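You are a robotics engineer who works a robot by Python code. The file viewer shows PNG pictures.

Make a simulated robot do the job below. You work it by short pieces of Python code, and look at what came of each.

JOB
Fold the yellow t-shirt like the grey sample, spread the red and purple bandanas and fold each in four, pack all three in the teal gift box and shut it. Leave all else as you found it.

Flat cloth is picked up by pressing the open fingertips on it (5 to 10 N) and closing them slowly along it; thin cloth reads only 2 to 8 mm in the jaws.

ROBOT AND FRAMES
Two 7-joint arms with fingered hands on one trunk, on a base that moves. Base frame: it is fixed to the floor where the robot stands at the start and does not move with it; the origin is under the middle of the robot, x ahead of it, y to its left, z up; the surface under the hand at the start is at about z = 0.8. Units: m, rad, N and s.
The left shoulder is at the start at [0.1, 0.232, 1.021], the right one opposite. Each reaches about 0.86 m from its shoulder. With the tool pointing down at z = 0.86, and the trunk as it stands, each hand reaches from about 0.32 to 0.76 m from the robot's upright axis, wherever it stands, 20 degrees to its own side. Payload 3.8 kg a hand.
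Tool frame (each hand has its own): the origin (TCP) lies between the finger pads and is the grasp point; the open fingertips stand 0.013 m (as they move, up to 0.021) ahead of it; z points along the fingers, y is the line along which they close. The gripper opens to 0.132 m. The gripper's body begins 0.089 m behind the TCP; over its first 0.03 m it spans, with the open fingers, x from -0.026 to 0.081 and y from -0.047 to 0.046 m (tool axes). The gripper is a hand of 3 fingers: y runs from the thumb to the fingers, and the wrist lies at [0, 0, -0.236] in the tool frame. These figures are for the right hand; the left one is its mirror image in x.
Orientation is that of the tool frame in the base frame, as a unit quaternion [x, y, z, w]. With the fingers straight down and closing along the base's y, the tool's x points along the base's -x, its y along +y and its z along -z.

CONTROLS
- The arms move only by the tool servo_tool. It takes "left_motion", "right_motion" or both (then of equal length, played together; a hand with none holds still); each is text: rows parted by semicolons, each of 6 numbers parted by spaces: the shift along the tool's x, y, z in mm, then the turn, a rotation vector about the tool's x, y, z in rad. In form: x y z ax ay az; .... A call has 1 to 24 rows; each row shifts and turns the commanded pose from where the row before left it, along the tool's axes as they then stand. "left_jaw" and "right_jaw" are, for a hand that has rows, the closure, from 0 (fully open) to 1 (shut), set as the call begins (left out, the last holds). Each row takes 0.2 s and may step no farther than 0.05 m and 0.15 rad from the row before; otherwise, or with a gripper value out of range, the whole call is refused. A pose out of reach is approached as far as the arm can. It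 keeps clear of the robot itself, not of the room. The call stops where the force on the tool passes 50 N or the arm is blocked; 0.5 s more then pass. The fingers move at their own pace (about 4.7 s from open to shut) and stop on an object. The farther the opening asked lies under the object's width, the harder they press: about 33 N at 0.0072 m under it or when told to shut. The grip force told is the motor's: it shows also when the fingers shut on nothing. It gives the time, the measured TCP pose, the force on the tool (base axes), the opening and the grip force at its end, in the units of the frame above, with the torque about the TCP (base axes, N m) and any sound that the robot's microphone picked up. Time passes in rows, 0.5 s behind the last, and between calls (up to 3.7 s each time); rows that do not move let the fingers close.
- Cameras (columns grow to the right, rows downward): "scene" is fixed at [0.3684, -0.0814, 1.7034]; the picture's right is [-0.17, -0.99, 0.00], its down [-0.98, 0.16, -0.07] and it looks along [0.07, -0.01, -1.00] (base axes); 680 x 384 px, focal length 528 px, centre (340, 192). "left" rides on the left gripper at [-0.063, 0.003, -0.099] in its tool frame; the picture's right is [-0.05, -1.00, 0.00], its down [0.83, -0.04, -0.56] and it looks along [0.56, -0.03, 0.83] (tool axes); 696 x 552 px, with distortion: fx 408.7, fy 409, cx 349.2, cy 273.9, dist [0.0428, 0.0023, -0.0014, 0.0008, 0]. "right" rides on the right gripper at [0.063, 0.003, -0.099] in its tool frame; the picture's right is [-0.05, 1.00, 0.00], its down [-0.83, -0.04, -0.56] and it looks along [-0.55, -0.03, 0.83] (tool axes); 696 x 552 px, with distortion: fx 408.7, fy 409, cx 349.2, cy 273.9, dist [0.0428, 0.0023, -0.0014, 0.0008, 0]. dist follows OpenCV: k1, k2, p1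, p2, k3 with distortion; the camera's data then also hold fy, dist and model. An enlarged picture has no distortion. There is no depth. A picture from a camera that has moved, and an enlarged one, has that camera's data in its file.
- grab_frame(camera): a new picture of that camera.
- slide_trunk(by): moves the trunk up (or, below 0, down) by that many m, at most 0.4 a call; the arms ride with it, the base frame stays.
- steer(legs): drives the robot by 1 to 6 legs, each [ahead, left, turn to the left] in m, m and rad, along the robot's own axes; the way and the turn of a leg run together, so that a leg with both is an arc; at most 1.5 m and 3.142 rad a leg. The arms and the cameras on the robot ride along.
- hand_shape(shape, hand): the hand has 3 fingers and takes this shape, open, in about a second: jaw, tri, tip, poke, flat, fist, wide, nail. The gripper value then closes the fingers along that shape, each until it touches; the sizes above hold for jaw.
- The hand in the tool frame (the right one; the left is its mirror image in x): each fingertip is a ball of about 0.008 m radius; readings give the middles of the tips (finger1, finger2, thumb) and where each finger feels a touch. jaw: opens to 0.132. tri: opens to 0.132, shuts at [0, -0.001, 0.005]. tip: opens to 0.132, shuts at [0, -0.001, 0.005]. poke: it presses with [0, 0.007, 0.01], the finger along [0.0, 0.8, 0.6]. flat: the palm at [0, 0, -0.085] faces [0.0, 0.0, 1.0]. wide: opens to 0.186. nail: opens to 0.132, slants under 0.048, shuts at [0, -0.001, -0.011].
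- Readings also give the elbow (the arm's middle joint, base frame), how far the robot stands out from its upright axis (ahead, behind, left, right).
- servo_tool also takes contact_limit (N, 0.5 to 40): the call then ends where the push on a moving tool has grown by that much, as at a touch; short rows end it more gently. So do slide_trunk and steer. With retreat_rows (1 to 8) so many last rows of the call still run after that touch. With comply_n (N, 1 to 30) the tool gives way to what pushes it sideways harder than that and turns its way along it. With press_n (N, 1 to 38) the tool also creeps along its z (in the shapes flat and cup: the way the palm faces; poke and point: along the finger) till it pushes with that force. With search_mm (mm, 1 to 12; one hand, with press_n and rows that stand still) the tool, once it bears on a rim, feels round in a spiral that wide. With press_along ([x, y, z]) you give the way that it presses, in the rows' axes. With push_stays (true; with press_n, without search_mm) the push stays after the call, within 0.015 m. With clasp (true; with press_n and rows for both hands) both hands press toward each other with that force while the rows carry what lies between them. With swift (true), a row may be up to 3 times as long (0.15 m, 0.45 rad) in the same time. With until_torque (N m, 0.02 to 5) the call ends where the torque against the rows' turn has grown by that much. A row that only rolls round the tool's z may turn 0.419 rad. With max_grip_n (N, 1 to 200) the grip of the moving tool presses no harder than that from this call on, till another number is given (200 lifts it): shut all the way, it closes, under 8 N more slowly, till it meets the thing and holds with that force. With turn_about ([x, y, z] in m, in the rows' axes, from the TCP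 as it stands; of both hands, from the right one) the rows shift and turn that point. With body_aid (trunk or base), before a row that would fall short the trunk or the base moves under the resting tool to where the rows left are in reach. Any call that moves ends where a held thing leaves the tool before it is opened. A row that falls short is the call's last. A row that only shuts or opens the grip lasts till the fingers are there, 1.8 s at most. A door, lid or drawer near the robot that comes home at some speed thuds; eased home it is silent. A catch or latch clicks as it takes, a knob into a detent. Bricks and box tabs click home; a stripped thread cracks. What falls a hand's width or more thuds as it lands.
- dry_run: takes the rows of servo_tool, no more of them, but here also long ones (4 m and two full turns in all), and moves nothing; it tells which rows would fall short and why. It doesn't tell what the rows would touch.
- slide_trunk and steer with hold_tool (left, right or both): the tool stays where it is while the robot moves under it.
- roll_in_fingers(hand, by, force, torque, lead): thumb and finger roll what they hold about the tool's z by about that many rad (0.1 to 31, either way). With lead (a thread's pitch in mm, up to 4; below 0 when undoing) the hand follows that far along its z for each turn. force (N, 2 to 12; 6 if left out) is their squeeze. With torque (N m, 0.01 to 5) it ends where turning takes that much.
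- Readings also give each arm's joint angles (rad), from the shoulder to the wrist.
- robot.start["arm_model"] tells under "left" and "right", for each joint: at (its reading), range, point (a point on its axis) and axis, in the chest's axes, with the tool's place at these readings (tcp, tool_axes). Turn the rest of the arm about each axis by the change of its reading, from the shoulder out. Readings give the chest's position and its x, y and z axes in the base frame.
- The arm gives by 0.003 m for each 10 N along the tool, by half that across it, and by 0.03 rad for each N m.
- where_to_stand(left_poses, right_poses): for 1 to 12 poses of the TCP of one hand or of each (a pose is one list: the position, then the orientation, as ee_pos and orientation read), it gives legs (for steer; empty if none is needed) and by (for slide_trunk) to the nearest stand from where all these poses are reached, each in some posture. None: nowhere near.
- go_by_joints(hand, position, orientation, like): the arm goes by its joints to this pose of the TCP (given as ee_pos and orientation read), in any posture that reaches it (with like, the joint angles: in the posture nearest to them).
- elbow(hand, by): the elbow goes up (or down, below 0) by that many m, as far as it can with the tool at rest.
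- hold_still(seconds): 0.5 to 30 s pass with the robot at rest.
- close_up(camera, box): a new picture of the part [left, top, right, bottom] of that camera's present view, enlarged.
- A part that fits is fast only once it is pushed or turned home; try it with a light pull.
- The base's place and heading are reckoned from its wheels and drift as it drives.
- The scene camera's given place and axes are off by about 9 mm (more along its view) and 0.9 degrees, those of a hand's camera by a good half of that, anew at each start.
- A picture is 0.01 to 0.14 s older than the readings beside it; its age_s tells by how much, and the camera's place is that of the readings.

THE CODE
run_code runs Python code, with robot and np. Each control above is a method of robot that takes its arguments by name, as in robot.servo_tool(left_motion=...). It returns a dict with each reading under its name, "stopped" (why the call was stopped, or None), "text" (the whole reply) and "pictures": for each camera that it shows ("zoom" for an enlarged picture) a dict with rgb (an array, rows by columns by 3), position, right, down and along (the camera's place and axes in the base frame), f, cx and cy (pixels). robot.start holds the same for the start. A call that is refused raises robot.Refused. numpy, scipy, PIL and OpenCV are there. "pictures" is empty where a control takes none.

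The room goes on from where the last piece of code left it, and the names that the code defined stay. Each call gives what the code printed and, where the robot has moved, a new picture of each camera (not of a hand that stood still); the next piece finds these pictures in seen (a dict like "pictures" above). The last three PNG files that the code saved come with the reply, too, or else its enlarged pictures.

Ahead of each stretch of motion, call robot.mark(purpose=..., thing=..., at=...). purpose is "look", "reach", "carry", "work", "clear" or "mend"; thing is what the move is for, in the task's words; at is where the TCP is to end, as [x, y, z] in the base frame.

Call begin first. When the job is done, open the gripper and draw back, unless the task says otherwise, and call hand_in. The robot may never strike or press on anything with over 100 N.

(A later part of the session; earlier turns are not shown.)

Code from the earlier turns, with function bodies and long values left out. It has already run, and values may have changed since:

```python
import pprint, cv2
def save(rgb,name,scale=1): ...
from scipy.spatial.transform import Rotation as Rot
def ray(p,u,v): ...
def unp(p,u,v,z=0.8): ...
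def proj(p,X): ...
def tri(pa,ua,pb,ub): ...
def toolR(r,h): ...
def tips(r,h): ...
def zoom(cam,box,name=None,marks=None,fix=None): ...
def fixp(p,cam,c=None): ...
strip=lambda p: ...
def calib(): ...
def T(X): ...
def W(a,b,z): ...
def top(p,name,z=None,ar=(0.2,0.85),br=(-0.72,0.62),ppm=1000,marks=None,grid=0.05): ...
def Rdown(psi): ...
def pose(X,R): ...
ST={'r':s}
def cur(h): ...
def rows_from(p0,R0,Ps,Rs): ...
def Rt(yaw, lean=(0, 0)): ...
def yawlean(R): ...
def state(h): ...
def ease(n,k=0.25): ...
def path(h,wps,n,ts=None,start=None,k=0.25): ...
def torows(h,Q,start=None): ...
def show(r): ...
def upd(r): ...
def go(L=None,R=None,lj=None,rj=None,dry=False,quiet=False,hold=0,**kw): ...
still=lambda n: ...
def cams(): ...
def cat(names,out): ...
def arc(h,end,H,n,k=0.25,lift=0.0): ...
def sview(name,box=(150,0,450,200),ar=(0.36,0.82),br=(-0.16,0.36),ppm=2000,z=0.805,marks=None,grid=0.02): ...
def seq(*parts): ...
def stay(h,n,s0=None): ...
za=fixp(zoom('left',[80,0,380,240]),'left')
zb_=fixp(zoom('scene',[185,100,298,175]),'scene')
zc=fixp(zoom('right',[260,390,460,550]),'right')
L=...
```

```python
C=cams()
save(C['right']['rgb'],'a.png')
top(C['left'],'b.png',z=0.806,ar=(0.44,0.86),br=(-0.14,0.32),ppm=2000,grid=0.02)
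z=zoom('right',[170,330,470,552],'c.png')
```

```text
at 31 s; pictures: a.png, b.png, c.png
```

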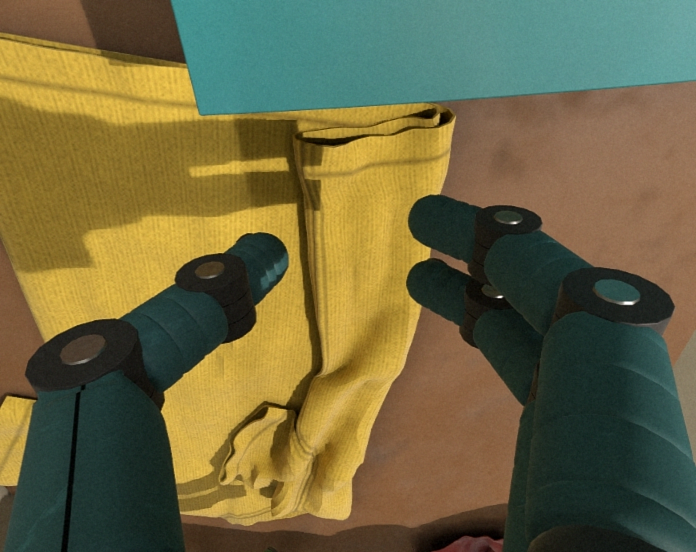

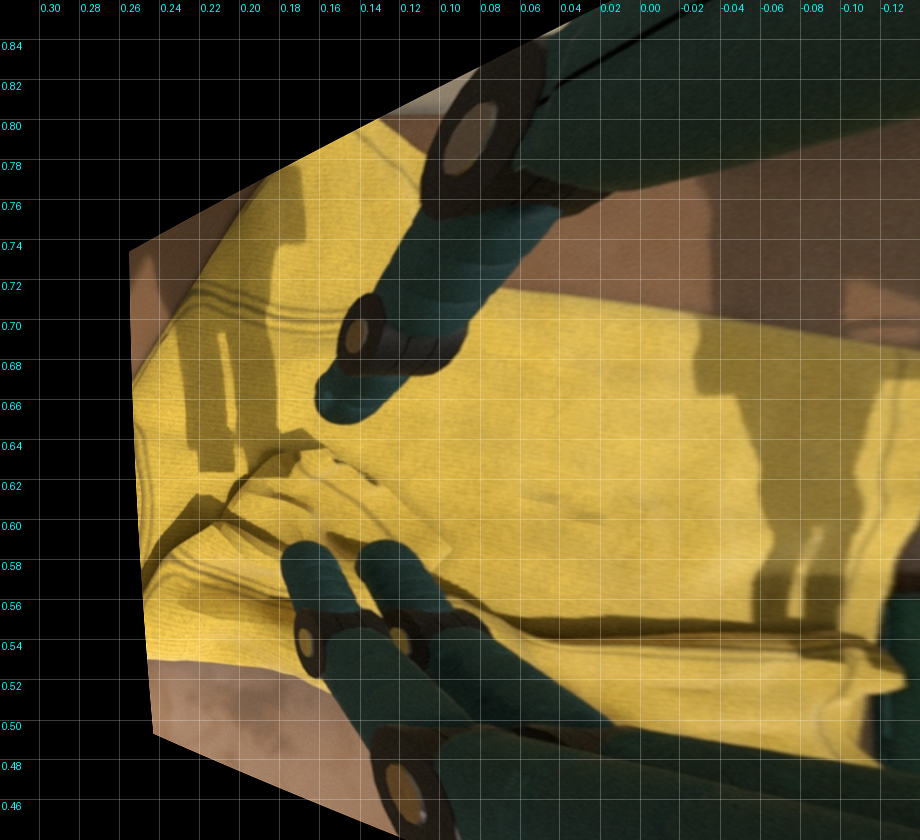

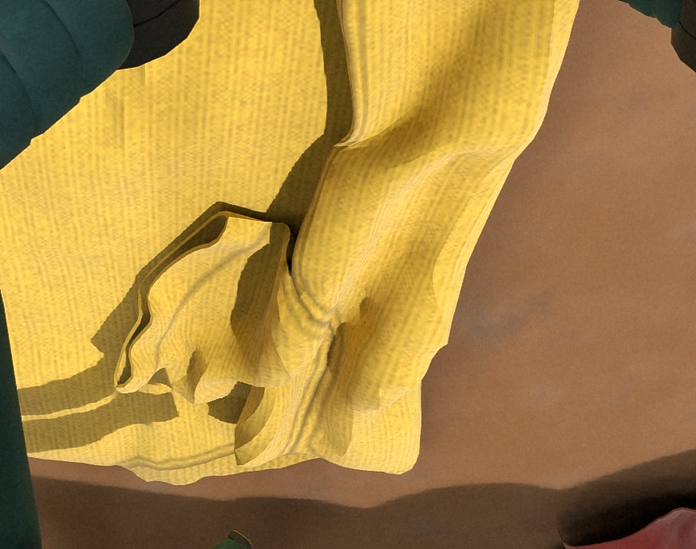

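```python
za=fixp(zoom('left',[220,80,460,340],'a.png'),'left'); zb_=fixp(zoom('scene',[210,40,323,120],'b.png'),'scene'); zc=fixp(zoom('right',[200,390,360,530],'c.png'),'right')
```

```text
at 31 s; pictures: a.png, b.png, c.png
```

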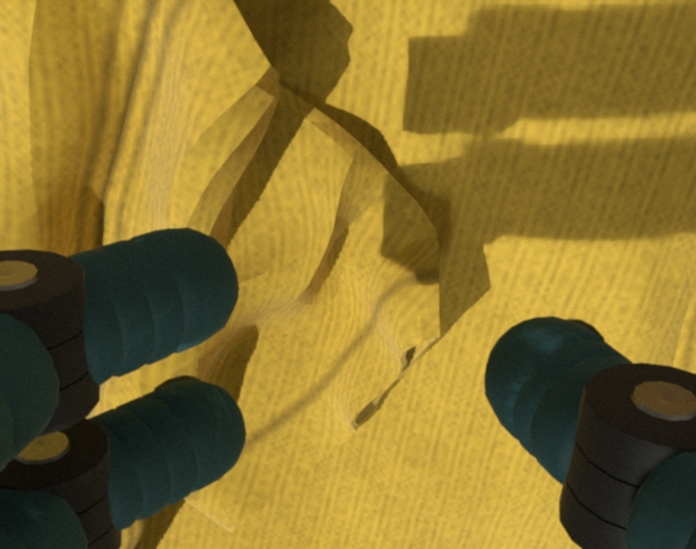

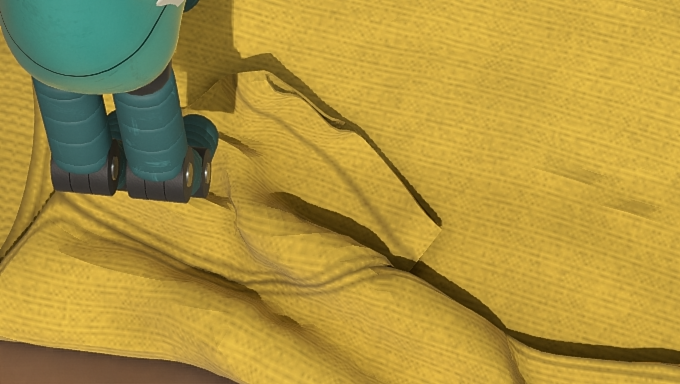

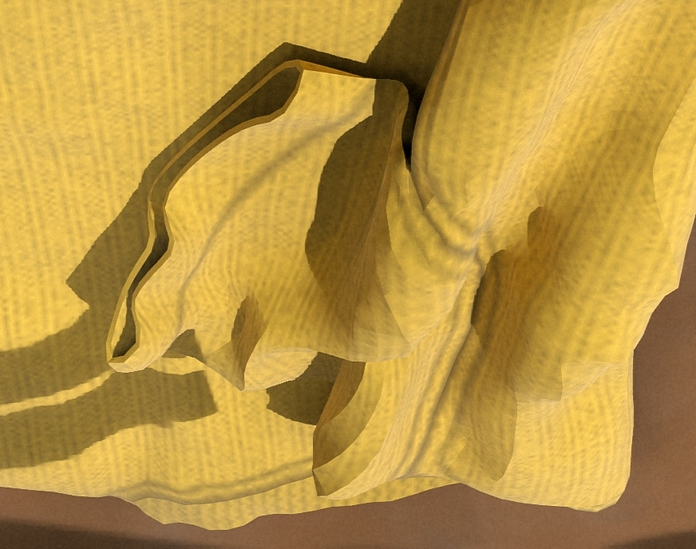

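```python
for nm,l,sc,rr in [('tip',(441,335),(267,71),(110,360)),('cuff low',(234,530),(441,227),(298,65)),('cuff mid',(355,428),(345,126),(152,200)),('pleat top',(275,68),None,(320,352)),('wr',(362,148),None,(243,391))]:
    out=[nm]
    X,e=tri(za,l,zc,rr); out+=[T(X),round(e,4)]
    if sc: X,e=tri(zb_,sc,zc,rr); out+=[T(X),round(e,4)]; X,e=tri(zb_,sc,za,l); out+=[T(X),round(e,4)]
    print(*out)
```

```text
tip [0.6326 0.166  0.8213] 0.0042 [0.6349 0.1725 0.8176] 0.0047 [0.6336 0.17   0.8299] 0.0001
cuff low [0.5867 0.0999 0.8115] 0.0021 [0.5889 0.107  0.8063] 0.0036 [0.5883 0.1056 0.8178] 0.0009
cuff mid [0.6176 0.1334 0.811 ] 0.0004 [0.6229 0.1453 0.8028] 0.0035 [0.6181 0.1421 0.824 ] 0.0012
pleat top [0.5989 0.2116 0.7974] 0.0018
wr [0.6147 0.2007 0.8101] 0.0032
at 31 s; pictures: none, as the robot has not moved
```

```python
robot.mark(purpose='reach',thing='yellow t-shirt, far side',at=list(cur('left')[0]))
Cb=C
r=upd(robot.steer(legs=[[0.053,0.093,-0.264]],hold_tool='both')); show(r); print(r['robot x, y, heading'],r['chest position'],r['stands out'])
C=cams()
top(C['left'],'a.png',z=0.806,ar=(0.44,0.86),br=(-0.14,0.32),ppm=2000,grid=0.02)
```

```text
t 33.9 stopped: None
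  left [  0.6223   0.182    0.885  179.2803   0.0905  -0.0702] F [0.0, 0.1, 0.2] gap 0.0333 grip 0.1 j [2.356, 0.909, -1.545, 1.417, -1.251, 1.55, 0.998] elb [0.4398 0.4193 1.1179]
  right [  0.5288  -0.0735   0.8953 179.0973  -4.6955   0.3127] F [0.1, -0.3, -0.1] gap 0.0384 grip 0.1 j [2.136, 1.196, -1.204, 1.813, -1.262, 1.742, 1.143] elb [ 0.3937 -0.3265  1.0819]
[0.0691, 0.0865, -0.276] [0.1169, 0.069, 1.0104] [0.64, 0.29, 0.4, 0.48]
at 34 s; pictures: scene, right, left, a.png
```

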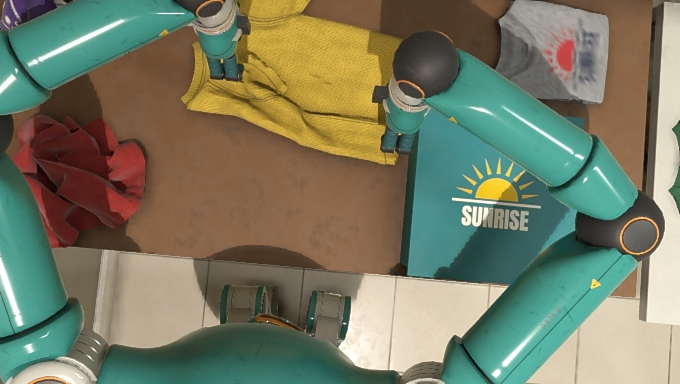

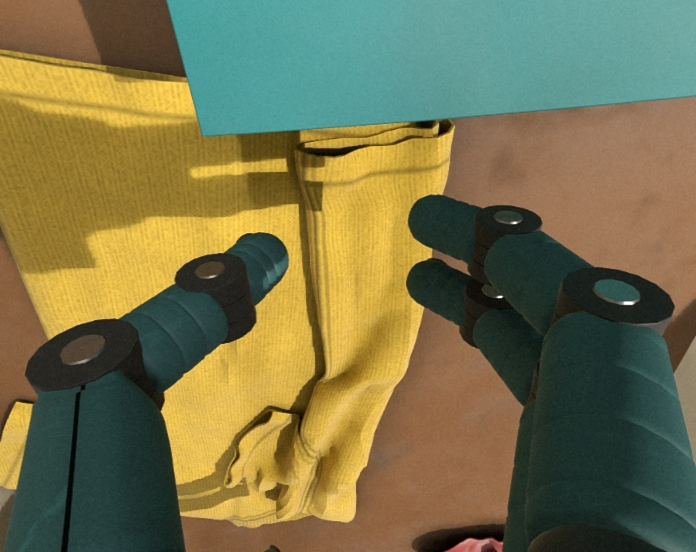

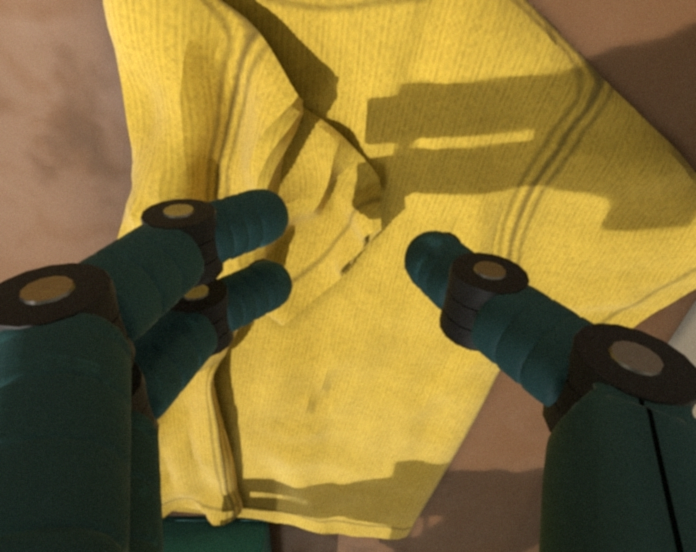

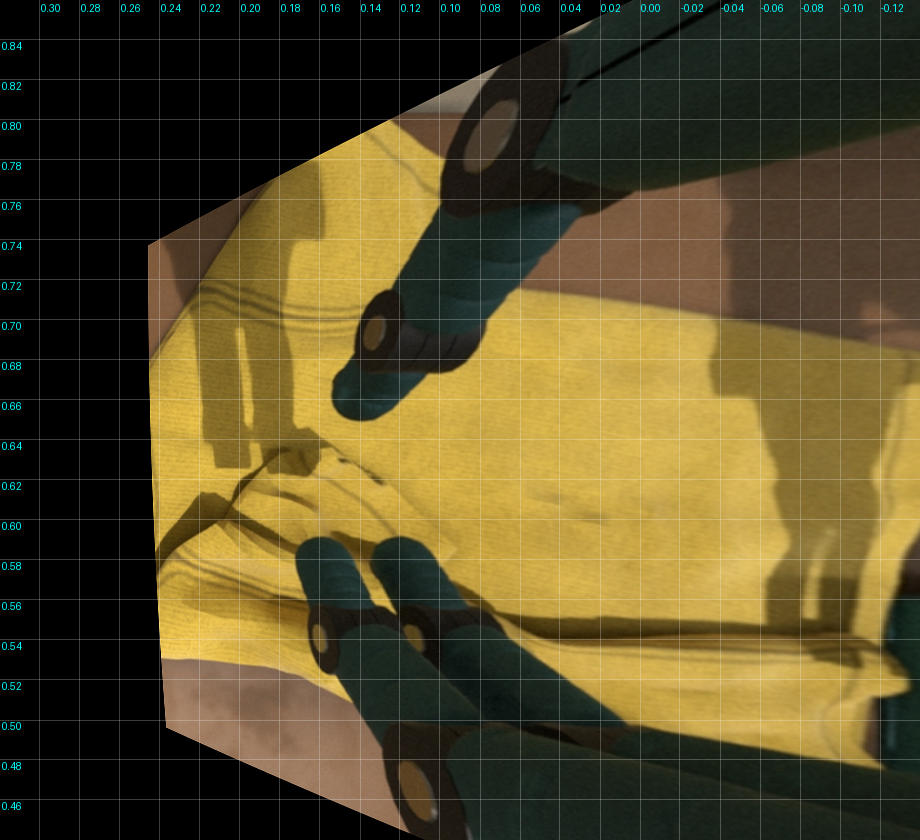

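```python
DR={'R':np.eye(3),'t':np.zeros(3)}
_fixp0=fixp
def fixp(p,cam,c=None):
    q=_fixp0(p,cam,c)
    if cam!='scene':
        q['position']=DR['R']@q['position']+DR['t']
        for k in('right','down','along'): q[k]=DR['R']@q[k]
    return q
def toolR(r,h): return DR['R']@Rot.from_quat(r[h+'_orientation']).as_matrix()
def cur(h): r=ST['r']; return DR['R']@np.array(r[h+'_ee_pos'])+DR['t'],toolR(r,h)
def tips(r,h): return DR['R']@np.array(r[h+'_ee_pos'])+DR['t']+np.array(r[h+'_fingertips'])@toolR(r,h).T
def shift_at(pa,pb,a,b,hw=0.03,z=0.806):
    kw=dict(z=z,ar=(a-hw,a+hw),br=(b-hw,b+hw),ppm=3000,grid=0)
    A=cv2.cvtColor(top(pa,None,**kw),cv2.COLOR_RGB2GRAY).astype(np.float32);B=cv2.cvtColor(top(pb,None,**kw),cv2.COLOR_RGB2GRAY).astype(np.float32)
    m=36; res=cv2.matchTemplate(B,A[m:-m,m:-m],cv2.TM_CCOEFF_NORMED); _,mx,_,loc=cv2.minMaxLoc(res)
    return np.array([-(loc[1]-m)/3000,-(loc[0]-m)/3000]),mx
for cam,a,b,z in[('left',0.58,0.22,0.81),('left',0.70,0.215,0.806),('left',0.6,0.04,0.806),('left',0.62,0.15,0.81),('right',0.55,-0.085,0.81),('right',0.48,-0.08,0.81),('right',0.6,0.11,0.81),('right',0.55,0.07,0.81),('right',0.568,-0.106,0.89),('right',0.69,-0.1,0.806)]:
    print(cam,a,b,shift_at(Cb[cam],C[cam],a,b,z=z))
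```

```text
left 0.58 0.22 (array([ 0.0007, -0.002 ]), 0.9934622049331665)
left 0.7 0.215 (array([-0.0003, -0.009 ]), 0.8657770752906799)
left 0.6 0.04 (array([-0.0003, -0.003 ]), 0.9500486254692078)
left 0.62 0.15 (array([ 0.0003, -0.0033]), 0.863519012928009)
right 0.55 -0.085 (array([-0.001, -0.003]), 0.7838508486747742)
right 0.48 -0.08 (array([-0.0007, -0.002 ]), 0.9339518547058105)
right 0.6 0.11 (array([ 0.0003, -0.0027]), 0.9914207458496094)
right 0.55 0.07 (array([ 0.    , -0.0027]), 0.9946076273918152)
right 0.568 -0.106 (array([-0.0007, -0.0063]), 0.8176074028015137)
right 0.69 -0.1 (array([0.012, 0.012]), 1.0)
at 34 s; pictures: none, as the robot has not moved
```

```python
def add_drift(dth,pivot_ab,sh_ab):
    Rz=Rot.from_rotvec([0,0,dth]).as_matrix(); c=W(*pivot_ab,0); t=c-Rz@c+W(*sh_ab,0)
    DR['R']=Rz@DR['R']; DR['t']=Rz@DR['t']+t
add_drift(0.005,(0.56,0.1),(0,0.0027))
robot.mark(purpose='mend',thing='yellow t-shirt, near sleeve tip',at=list(W(0.628,0.170,0.825)))
L=path('left',[(0.628,0.170,0.85,180,-6,0),(0.628,0.170,0.8245,180,-6,0)],8)
r=go(L,hold=2); print(r.get('left_mean force'))
z=zoom('left',[200,120,500,360],'a.png')
```

```text
t 36.0 stopped: None
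  left [  0.628    0.17     0.8242 180.1181  -5.8006  -0.0549] F [0.0, 0.1, 0.5] gap 0.0333 grip 0.0 j [2.253, 0.796, -1.562, 1.271, -1.237, 1.534, 0.944] elb [0.4566 0.3917 1.08  ]
  right [  0.5299  -0.0708   0.8952 179.3838  -4.697    0.2892] F [0.2, -0.1, -0.2] gap 0.0384 grip 0.0 j [2.136, 1.196, -1.204, 1.813, -1.262, 1.742, 1.143] elb [ 0.3937 -0.3265  1.0819]
  > left joints allow a turn about the tool's z of: [3.84, -2.094]
[-0.06, 0.14, 0.3]
at 36 s; pictures: scene, left, a.png
```

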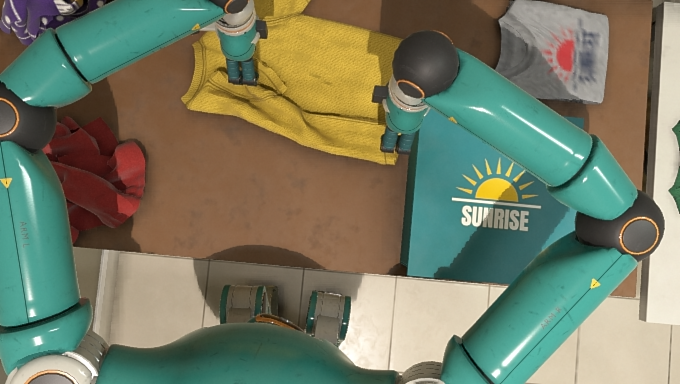

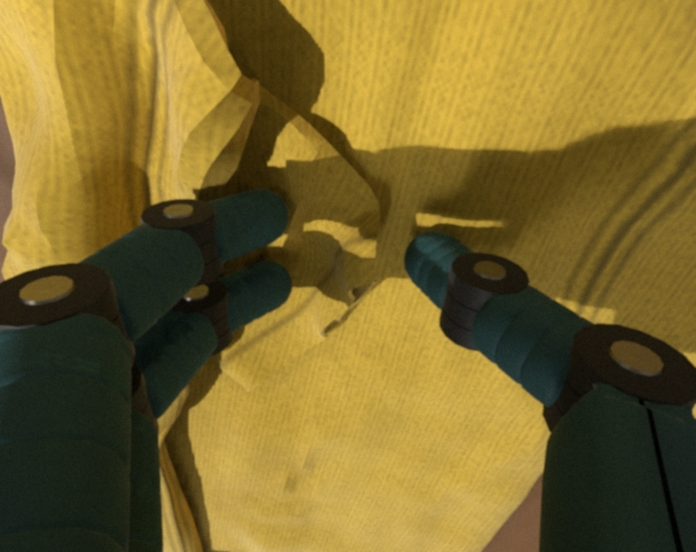

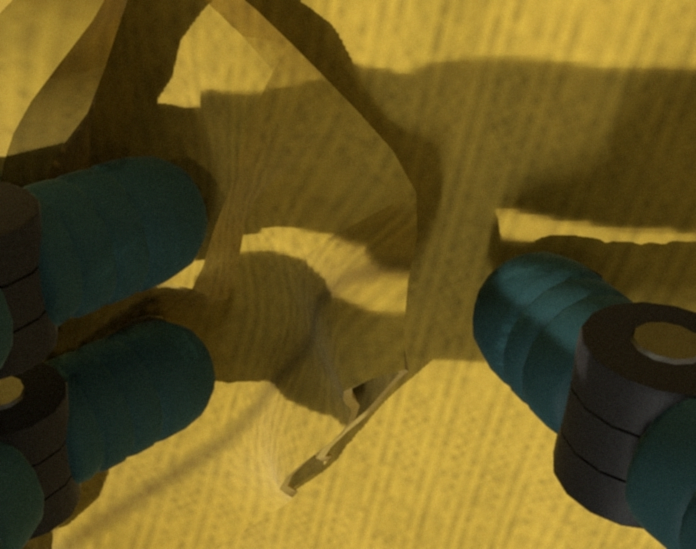

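```python
robot.mark(purpose='mend',thing='yellow t-shirt, lift near sleeve',at=list(W(0.59,0.175,0.875)))
e=(0.622,0.170,0.8228,180,-6,0)
L=seq(path('left',[e],4),stay('left',4,e),path('left',[(0.612,0.172,0.85),(0.59,0.175,0.875)],8,start=e))
r=go(L,lj=1)
z=zoom('right',[200,370,420,552],'a.png')
```

```text
t 39.9 stopped: None
  left [  0.5903   0.1753   0.8759 180.1181  -6.2123  -0.0293] F [0.1, 0.3, 0.2] gap 0.0 grip 32.4 j [2.328, 0.894, -1.518, 1.442, -1.183, 1.6, 1.047] elb [0.4439 0.4162 1.11  ]
  right [  0.5298  -0.0707   0.8952 179.3838  -4.697    0.2892] F [0.1, -0.2, 0.0] gap 0.0384 grip 0.0 j [2.136, 1.196, -1.204, 1.813, -1.262, 1.742, 1.143] elb [ 0.3937 -0.3265  1.0819]
  > left joints allow a turn about the tool's z of: [4.014, -2.443]
at 40 s; pictures: scene, left, a.png
```

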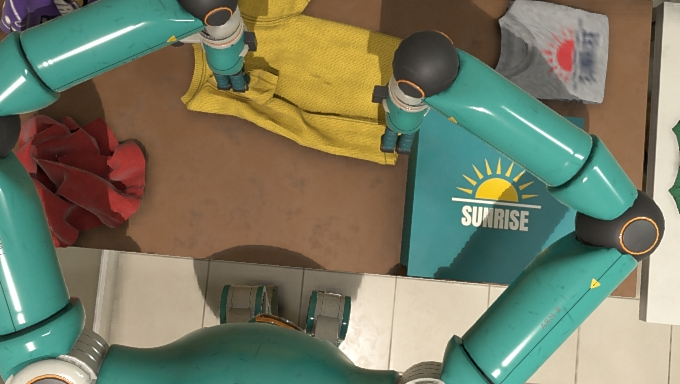

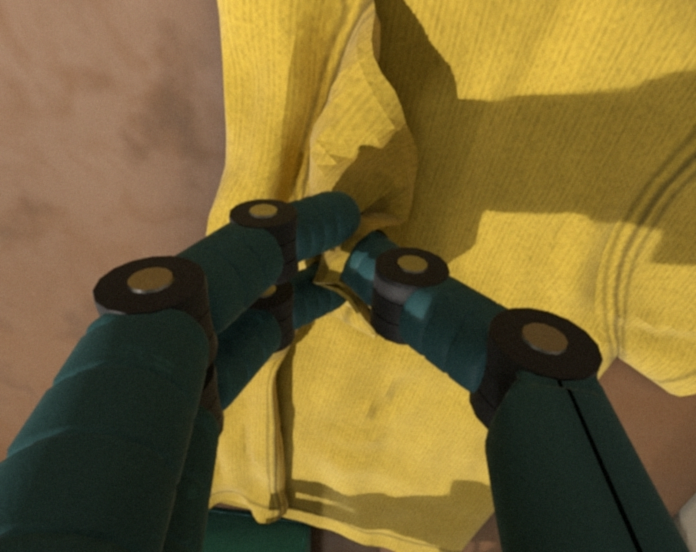

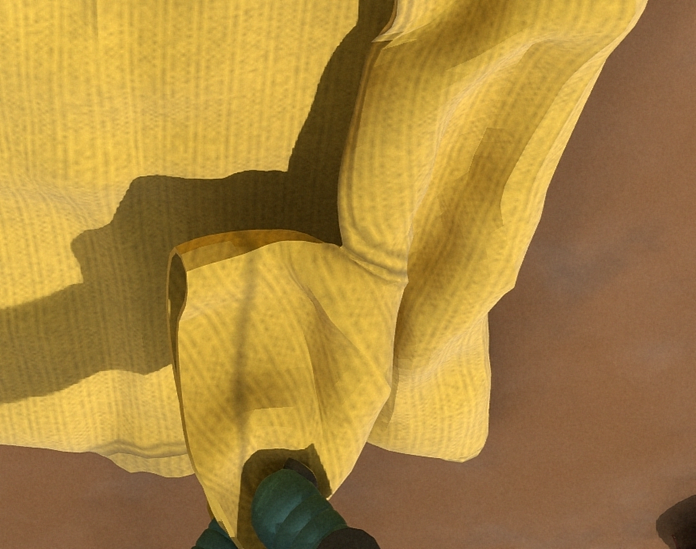

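```python
robot.mark(purpose='mend',thing='yellow t-shirt, draw straight',at=list(W(0.335,0.195,0.86)))
L=path('left',[(0.55,0.177,0.925,180,-4,0),(0.49,0.18,0.935,180,-4,0),(0.42,0.185,0.895,180,-10,0),(0.375,0.19,0.868,180,-15,0),(0.335,0.195,0.86,180,-20,0)],20)
t=go(L,dry=True)
if 'every row' in t:
    r=go(L)
    sview('a.png',box=(130,0,440,270),ar=(0.28,0.8),ppm=1900);
```

```text
every row is in reach
left fingertips at the last pose, as now bent (base frame): [[0.371, 0.113, 0.856], [0.364, 0.091, 0.856], [0.378, 0.099, 0.853]]
t 44.7 stopped: None
  left [  0.3349   0.1957   0.8593 179.8064 -19.9842   0.0429] F [0.3, -0.1, 0.3] gap 0.0 grip 33.2 j [2.344, 1.148, -1.491, 2.295, -0.941, 1.393, 1.566] elb [0.4063 0.4899 1.123 ]
  right [  0.5299  -0.0708   0.895  179.3838  -4.697    0.2892] F [0.1, -0.2, -0.1] gap 0.0384 grip 0.2 j [2.133, 1.196, -1.206, 1.813, -1.262, 1.74, 1.143] elb [ 0.394  -0.3266  1.0831]
  > left joints allow a turn about the tool's z of: [4.887, -1.745]
at 45 s; pictures: scene, left, a.png
```

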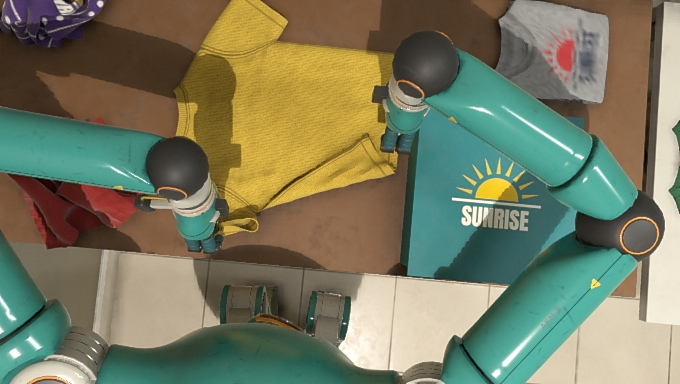

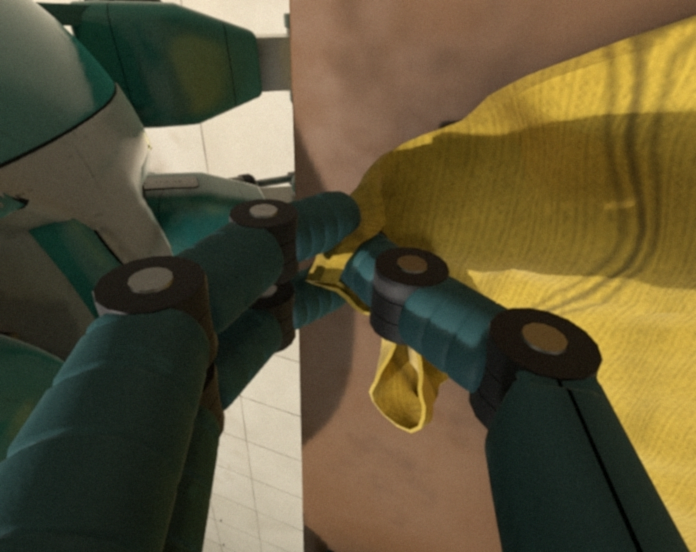

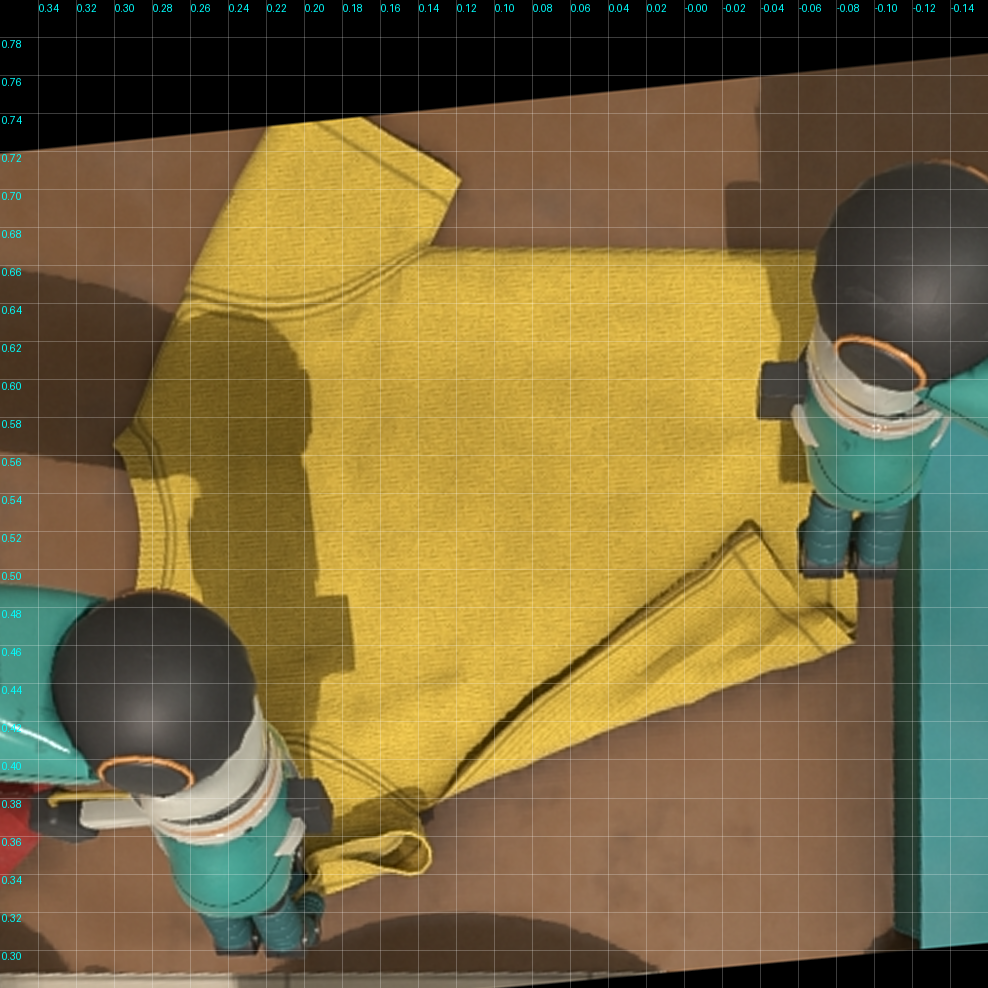

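```python
C=cams(); save(C['right']['rgb'],'a.png')
zb_=fixp(zoom('scene',[320,110,433,190],'b.png'),'scene'); zc=fixp(zoom('right',[290,140,470,290],'c.png'),'right')
```

```text
at 45 s; pictures: a.png, b.png, c.png
```

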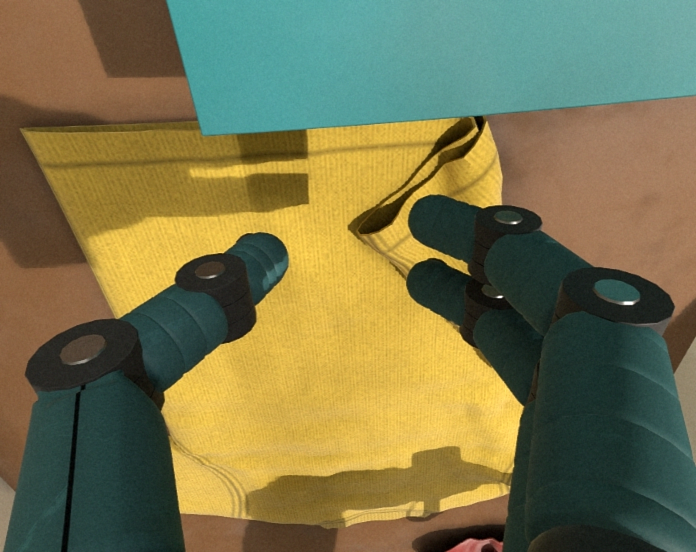

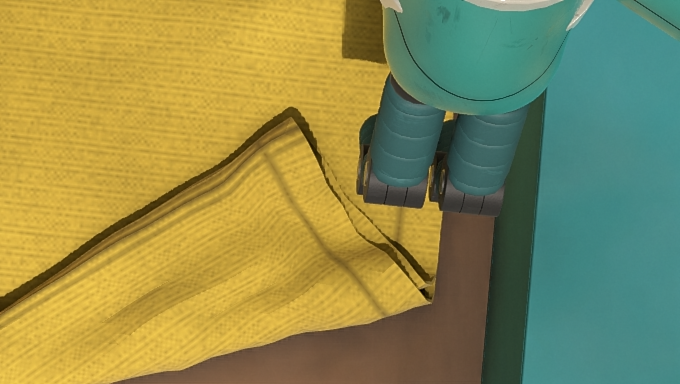

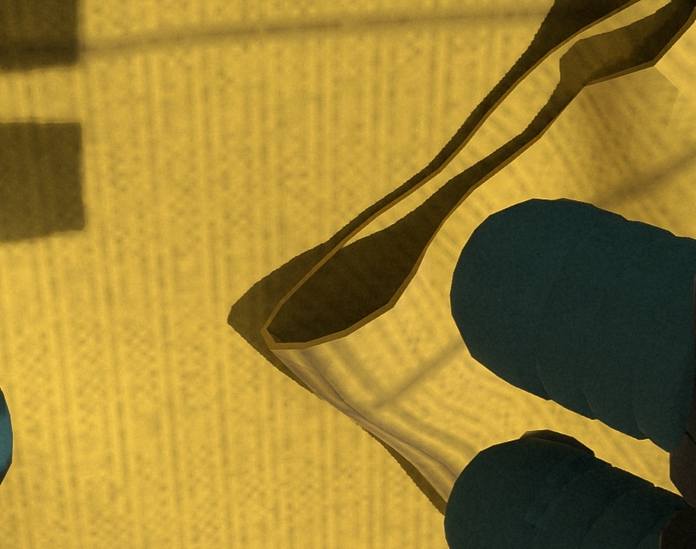

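```python
X,e=tri(zb_,(293,117),zc,(268,340)); print(T(X),e)
robot.mark(purpose='mend',thing='yellow t-shirt, near hem corner',at=list(W(0.511,-0.036,0.82)))
R=path('right',[(0.512,-0.038,0.85,178,-6,0),(0.511,-0.036,0.8205,178,-6,0)],9)
r=go(R=R,rj=0.745,hold=2); print(r.get('right_mean force'))
```

```text
[ 0.5206 -0.0348  0.8186] 0.0006804067571198059
t 46.9 stopped: None
  left [  0.3349   0.1957   0.8594 179.8064 -19.9842   0.0429] F [0.1, 0.0, 0.5] gap 0.0 grip 32.9 j [2.344, 1.148, -1.489, 2.295, -0.939, 1.393, 1.566] elb [0.4063 0.4899 1.123 ]
  right [  0.511   -0.0364   0.8207 178.1444  -5.9828   0.1869] F [0.0, 0.0, 0.2] gap 0.0336 grip 0.1 j [2.025, 1.11, -1.258, 1.899, -1.36, 1.616, 1.281] elb [ 0.4108 -0.3116  1.048 ]
  > right joints allow a turn about the tool's z of: [1.745, -4.189]
[0.12, -0.12, 0.18]
at 47 s; pictures: scene, right
```

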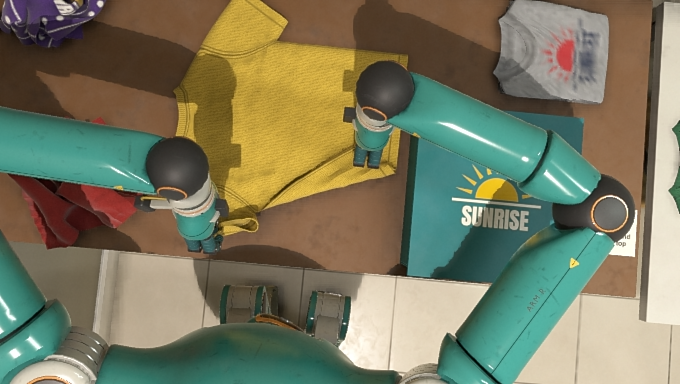

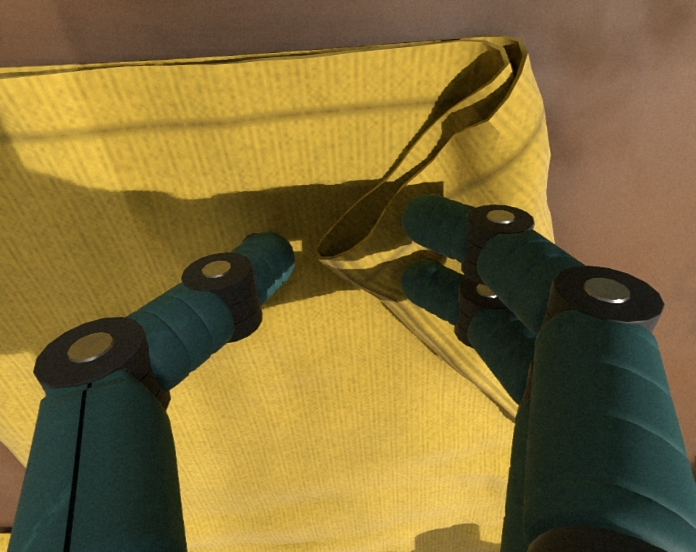

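```python
robot.mark(purpose='mend',thing='yellow t-shirt, near hem corner',at=list(W(0.40,-0.07,0.852)))
e=(0.503,-0.036,0.8195,178,-6,0)
R=seq(path('right',[e],4),stay('right',4,e),path('right',[(0.485,-0.045,0.86,179,-6,0),(0.44,-0.063,0.875,180,-6,0),(0.405,-0.07,0.852,180,-8,0)],12,start=e))
t=go(R=R,dry=True)
if 'every row' in t:
    r=go(R=R,rj=1)
    sview('a.png',box=(130,0,440,270),ar=(0.28,0.8),ppm=1900);
```

```text
every row is in reach
right fingertips at the last pose, as now bent (base frame): [[0.344, -0.18, 0.851], [0.35, -0.157, 0.851], [0.396, -0.182, 0.845]]
t 51.4 stopped: None
  left [  0.3349   0.1957   0.8594 179.8064 -19.9842   0.0429] F [0.0, 0.2, 0.6] gap 0.0 grip 33.3 j [2.346, 1.15, -1.489, 2.295, -0.937, 1.395, 1.566] elb [0.4063 0.4899 1.123 ]
  right [  0.4044  -0.0695   0.8521 179.9355  -8.0964  -0.0274] F [0.2, 0.1, -0.1] gap 0.0 grip 32.8 j [2.056, 1.33, -1.187, 2.281, -1.19, 1.611, 1.436] elb [ 0.366  -0.3611  1.0742]
  > right joints allow a turn about the tool's z of: [1.571, -4.538]
at 51 s; pictures: scene, right, a.png
```

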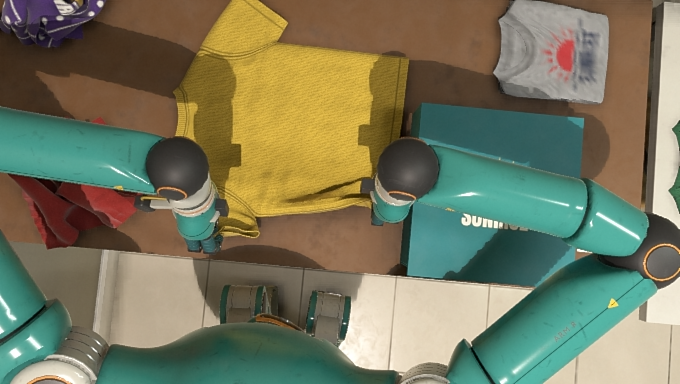

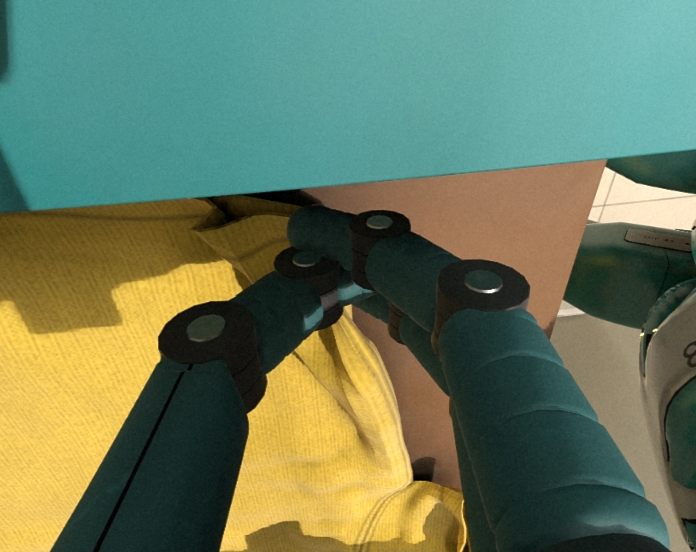

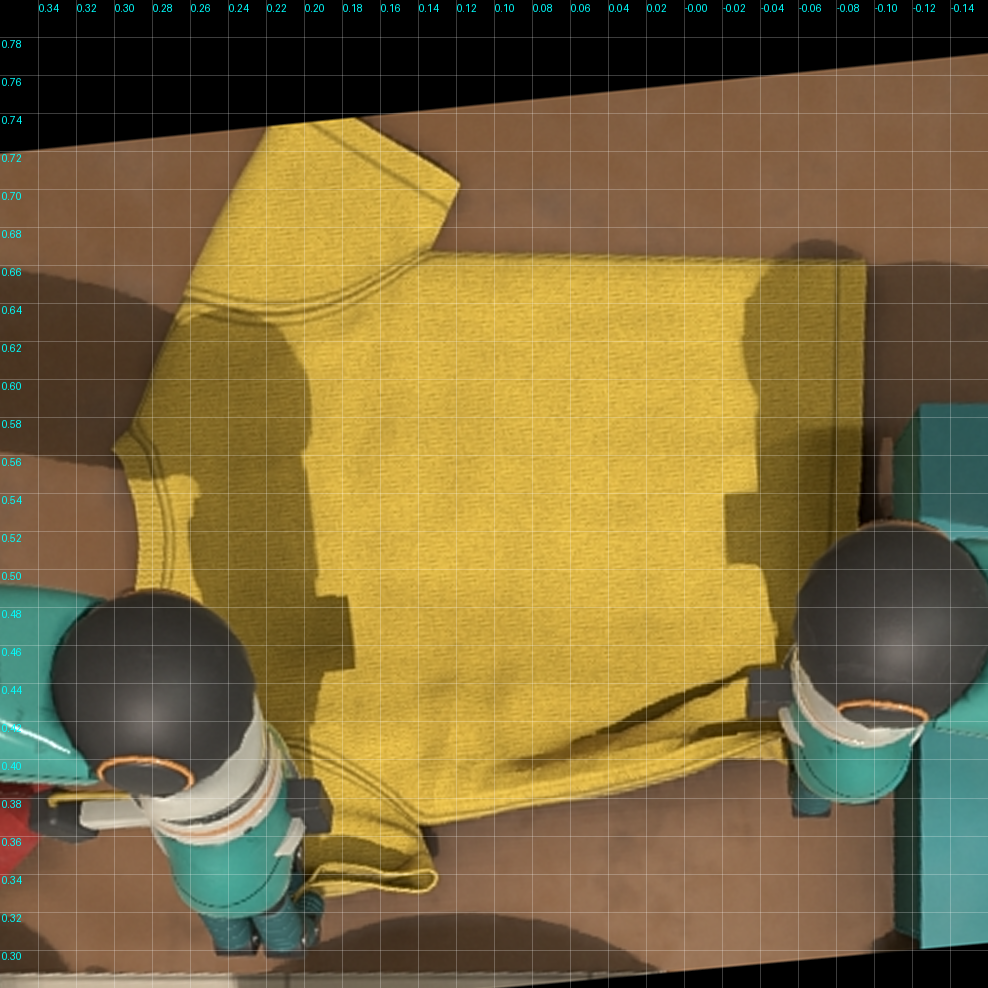

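```python
robot.mark(purpose='work',thing='yellow t-shirt, fold near side in',at=list(W(0.52,0.196,0.835)))
n=18; ts=[0.25,0.5,0.75,1]
L=path('left',[(0.375,0.196,0.888,180,-15,0),(0.43,0.196,0.90,180,-12,0),(0.485,0.196,0.878,180,-12,0),(0.52,0.196,0.835,180,-15,0)],n,ts=ts)
R=path('right',[(0.415,-0.07,0.852,180,-8,0),(0.432,-0.07,0.852,180,-12,0),(0.447,-0.07,0.846,180,-18,0),(0.457,-0.07,0.836,180,-22,0)],n,ts=ts)
r=go(L,R)
sview('a.png',box=(150,0,440,220),ar=(0.38,0.78),ppm=2200);
```

```text
t 55.3 stopped: None
  left [  0.5204   0.1967   0.8351 179.7554 -14.8285  -0.0888] F [-0.1, 0.2, 0.6] gap 0.0 grip 33.4 j [2.246, 1.0, -1.529, 1.676, -1.108, 1.562, 1.133] elb [0.4356 0.4544 1.091 ]
  right [  0.4574  -0.0706   0.8359 179.8545 -21.8362  -0.2953] F [0.2, -0.1, 0.1] gap 0.0 grip 32.9 j [1.993, 1.183, -1.239, 1.887, -1.11, 1.742, 1.192] elb [ 0.3964 -0.3322  1.047 ]
  > left joints allow a turn about the tool's z of: [4.189, -2.269]
  > right joints allow a turn about the tool's z of: [1.92, -4.189]
at 55 s; pictures: scene, right, left, a.png
```

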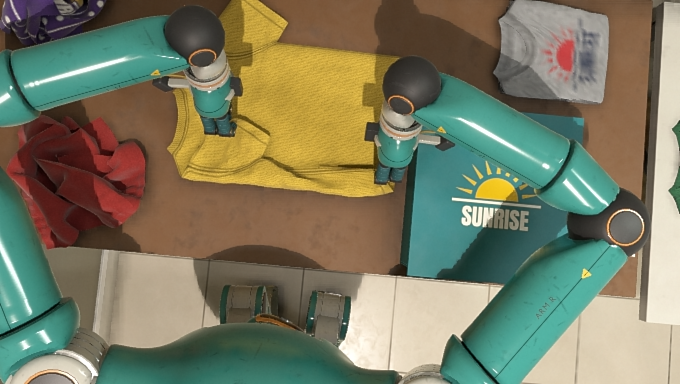

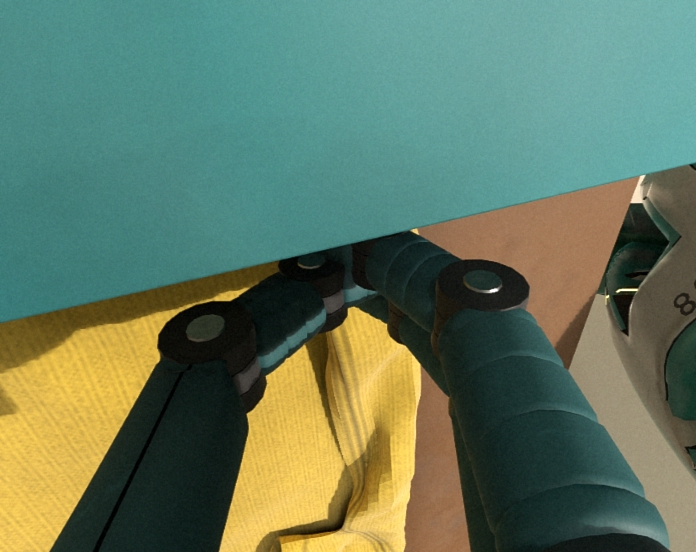

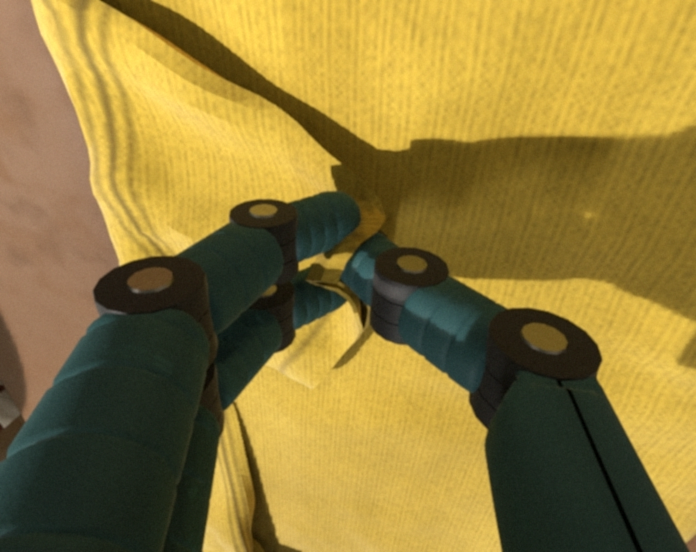

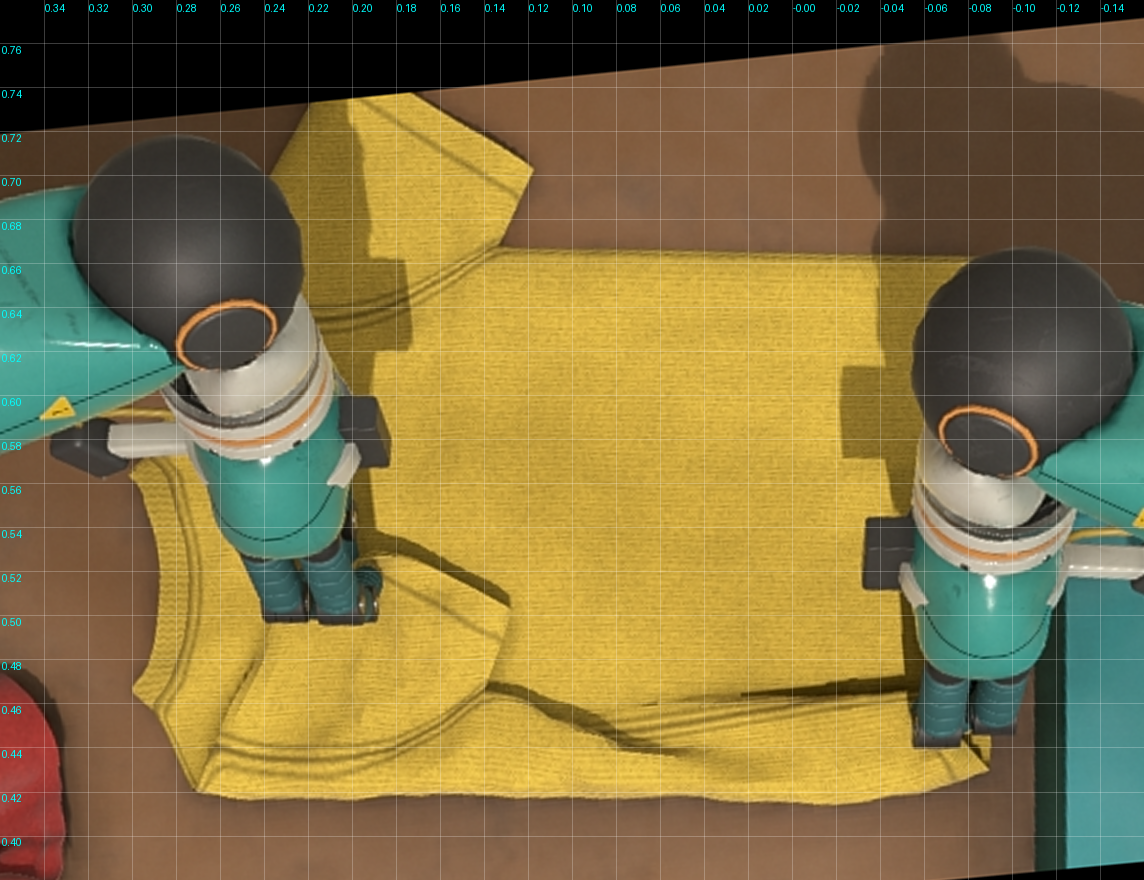

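```python
robot.mark(purpose='work',thing='yellow t-shirt, fold near side in',at=list(W(0.548,0.199,0.833)))
n=7; ts=[0.5,1]
L=path('left',[(0.535,0.198,0.839),(0.548,0.199,0.833)],n,ts=ts)
R=path('right',[(0.469,-0.072,0.838),(0.479,-0.073,0.833)],n,ts=ts)
r=go(L,R)
sview('a.png',box=(150,0,440,220),ar=(0.38,0.78),ppm=2200);
```

```text
t 57.3 stopped: None
  left [  0.5475   0.1992   0.8325 179.9174 -14.8312  -0.1098] F [-0.3, 0.3, 0.6] gap 0.0 grip 32.9 j [2.248, 0.962, -1.552, 1.553, -1.11, 1.578, 1.047] elb [0.4409 0.4425 1.089 ]
  right [  0.4793  -0.0726   0.8332 179.8545 -21.6785  -0.2737] F [0.3, -0.2, -0.1] gap 0.0 grip 32.7 j [1.991, 1.152, -1.246, 1.796, -1.134, 1.765, 1.134] elb [ 0.4028 -0.3242  1.044 ]
  > left joints allow a turn about the tool's z of: [4.189, -2.443]
  > right joints allow a turn about the tool's z of: [1.92, -4.189]
at 57 s; pictures: scene, right, left, a.png
```

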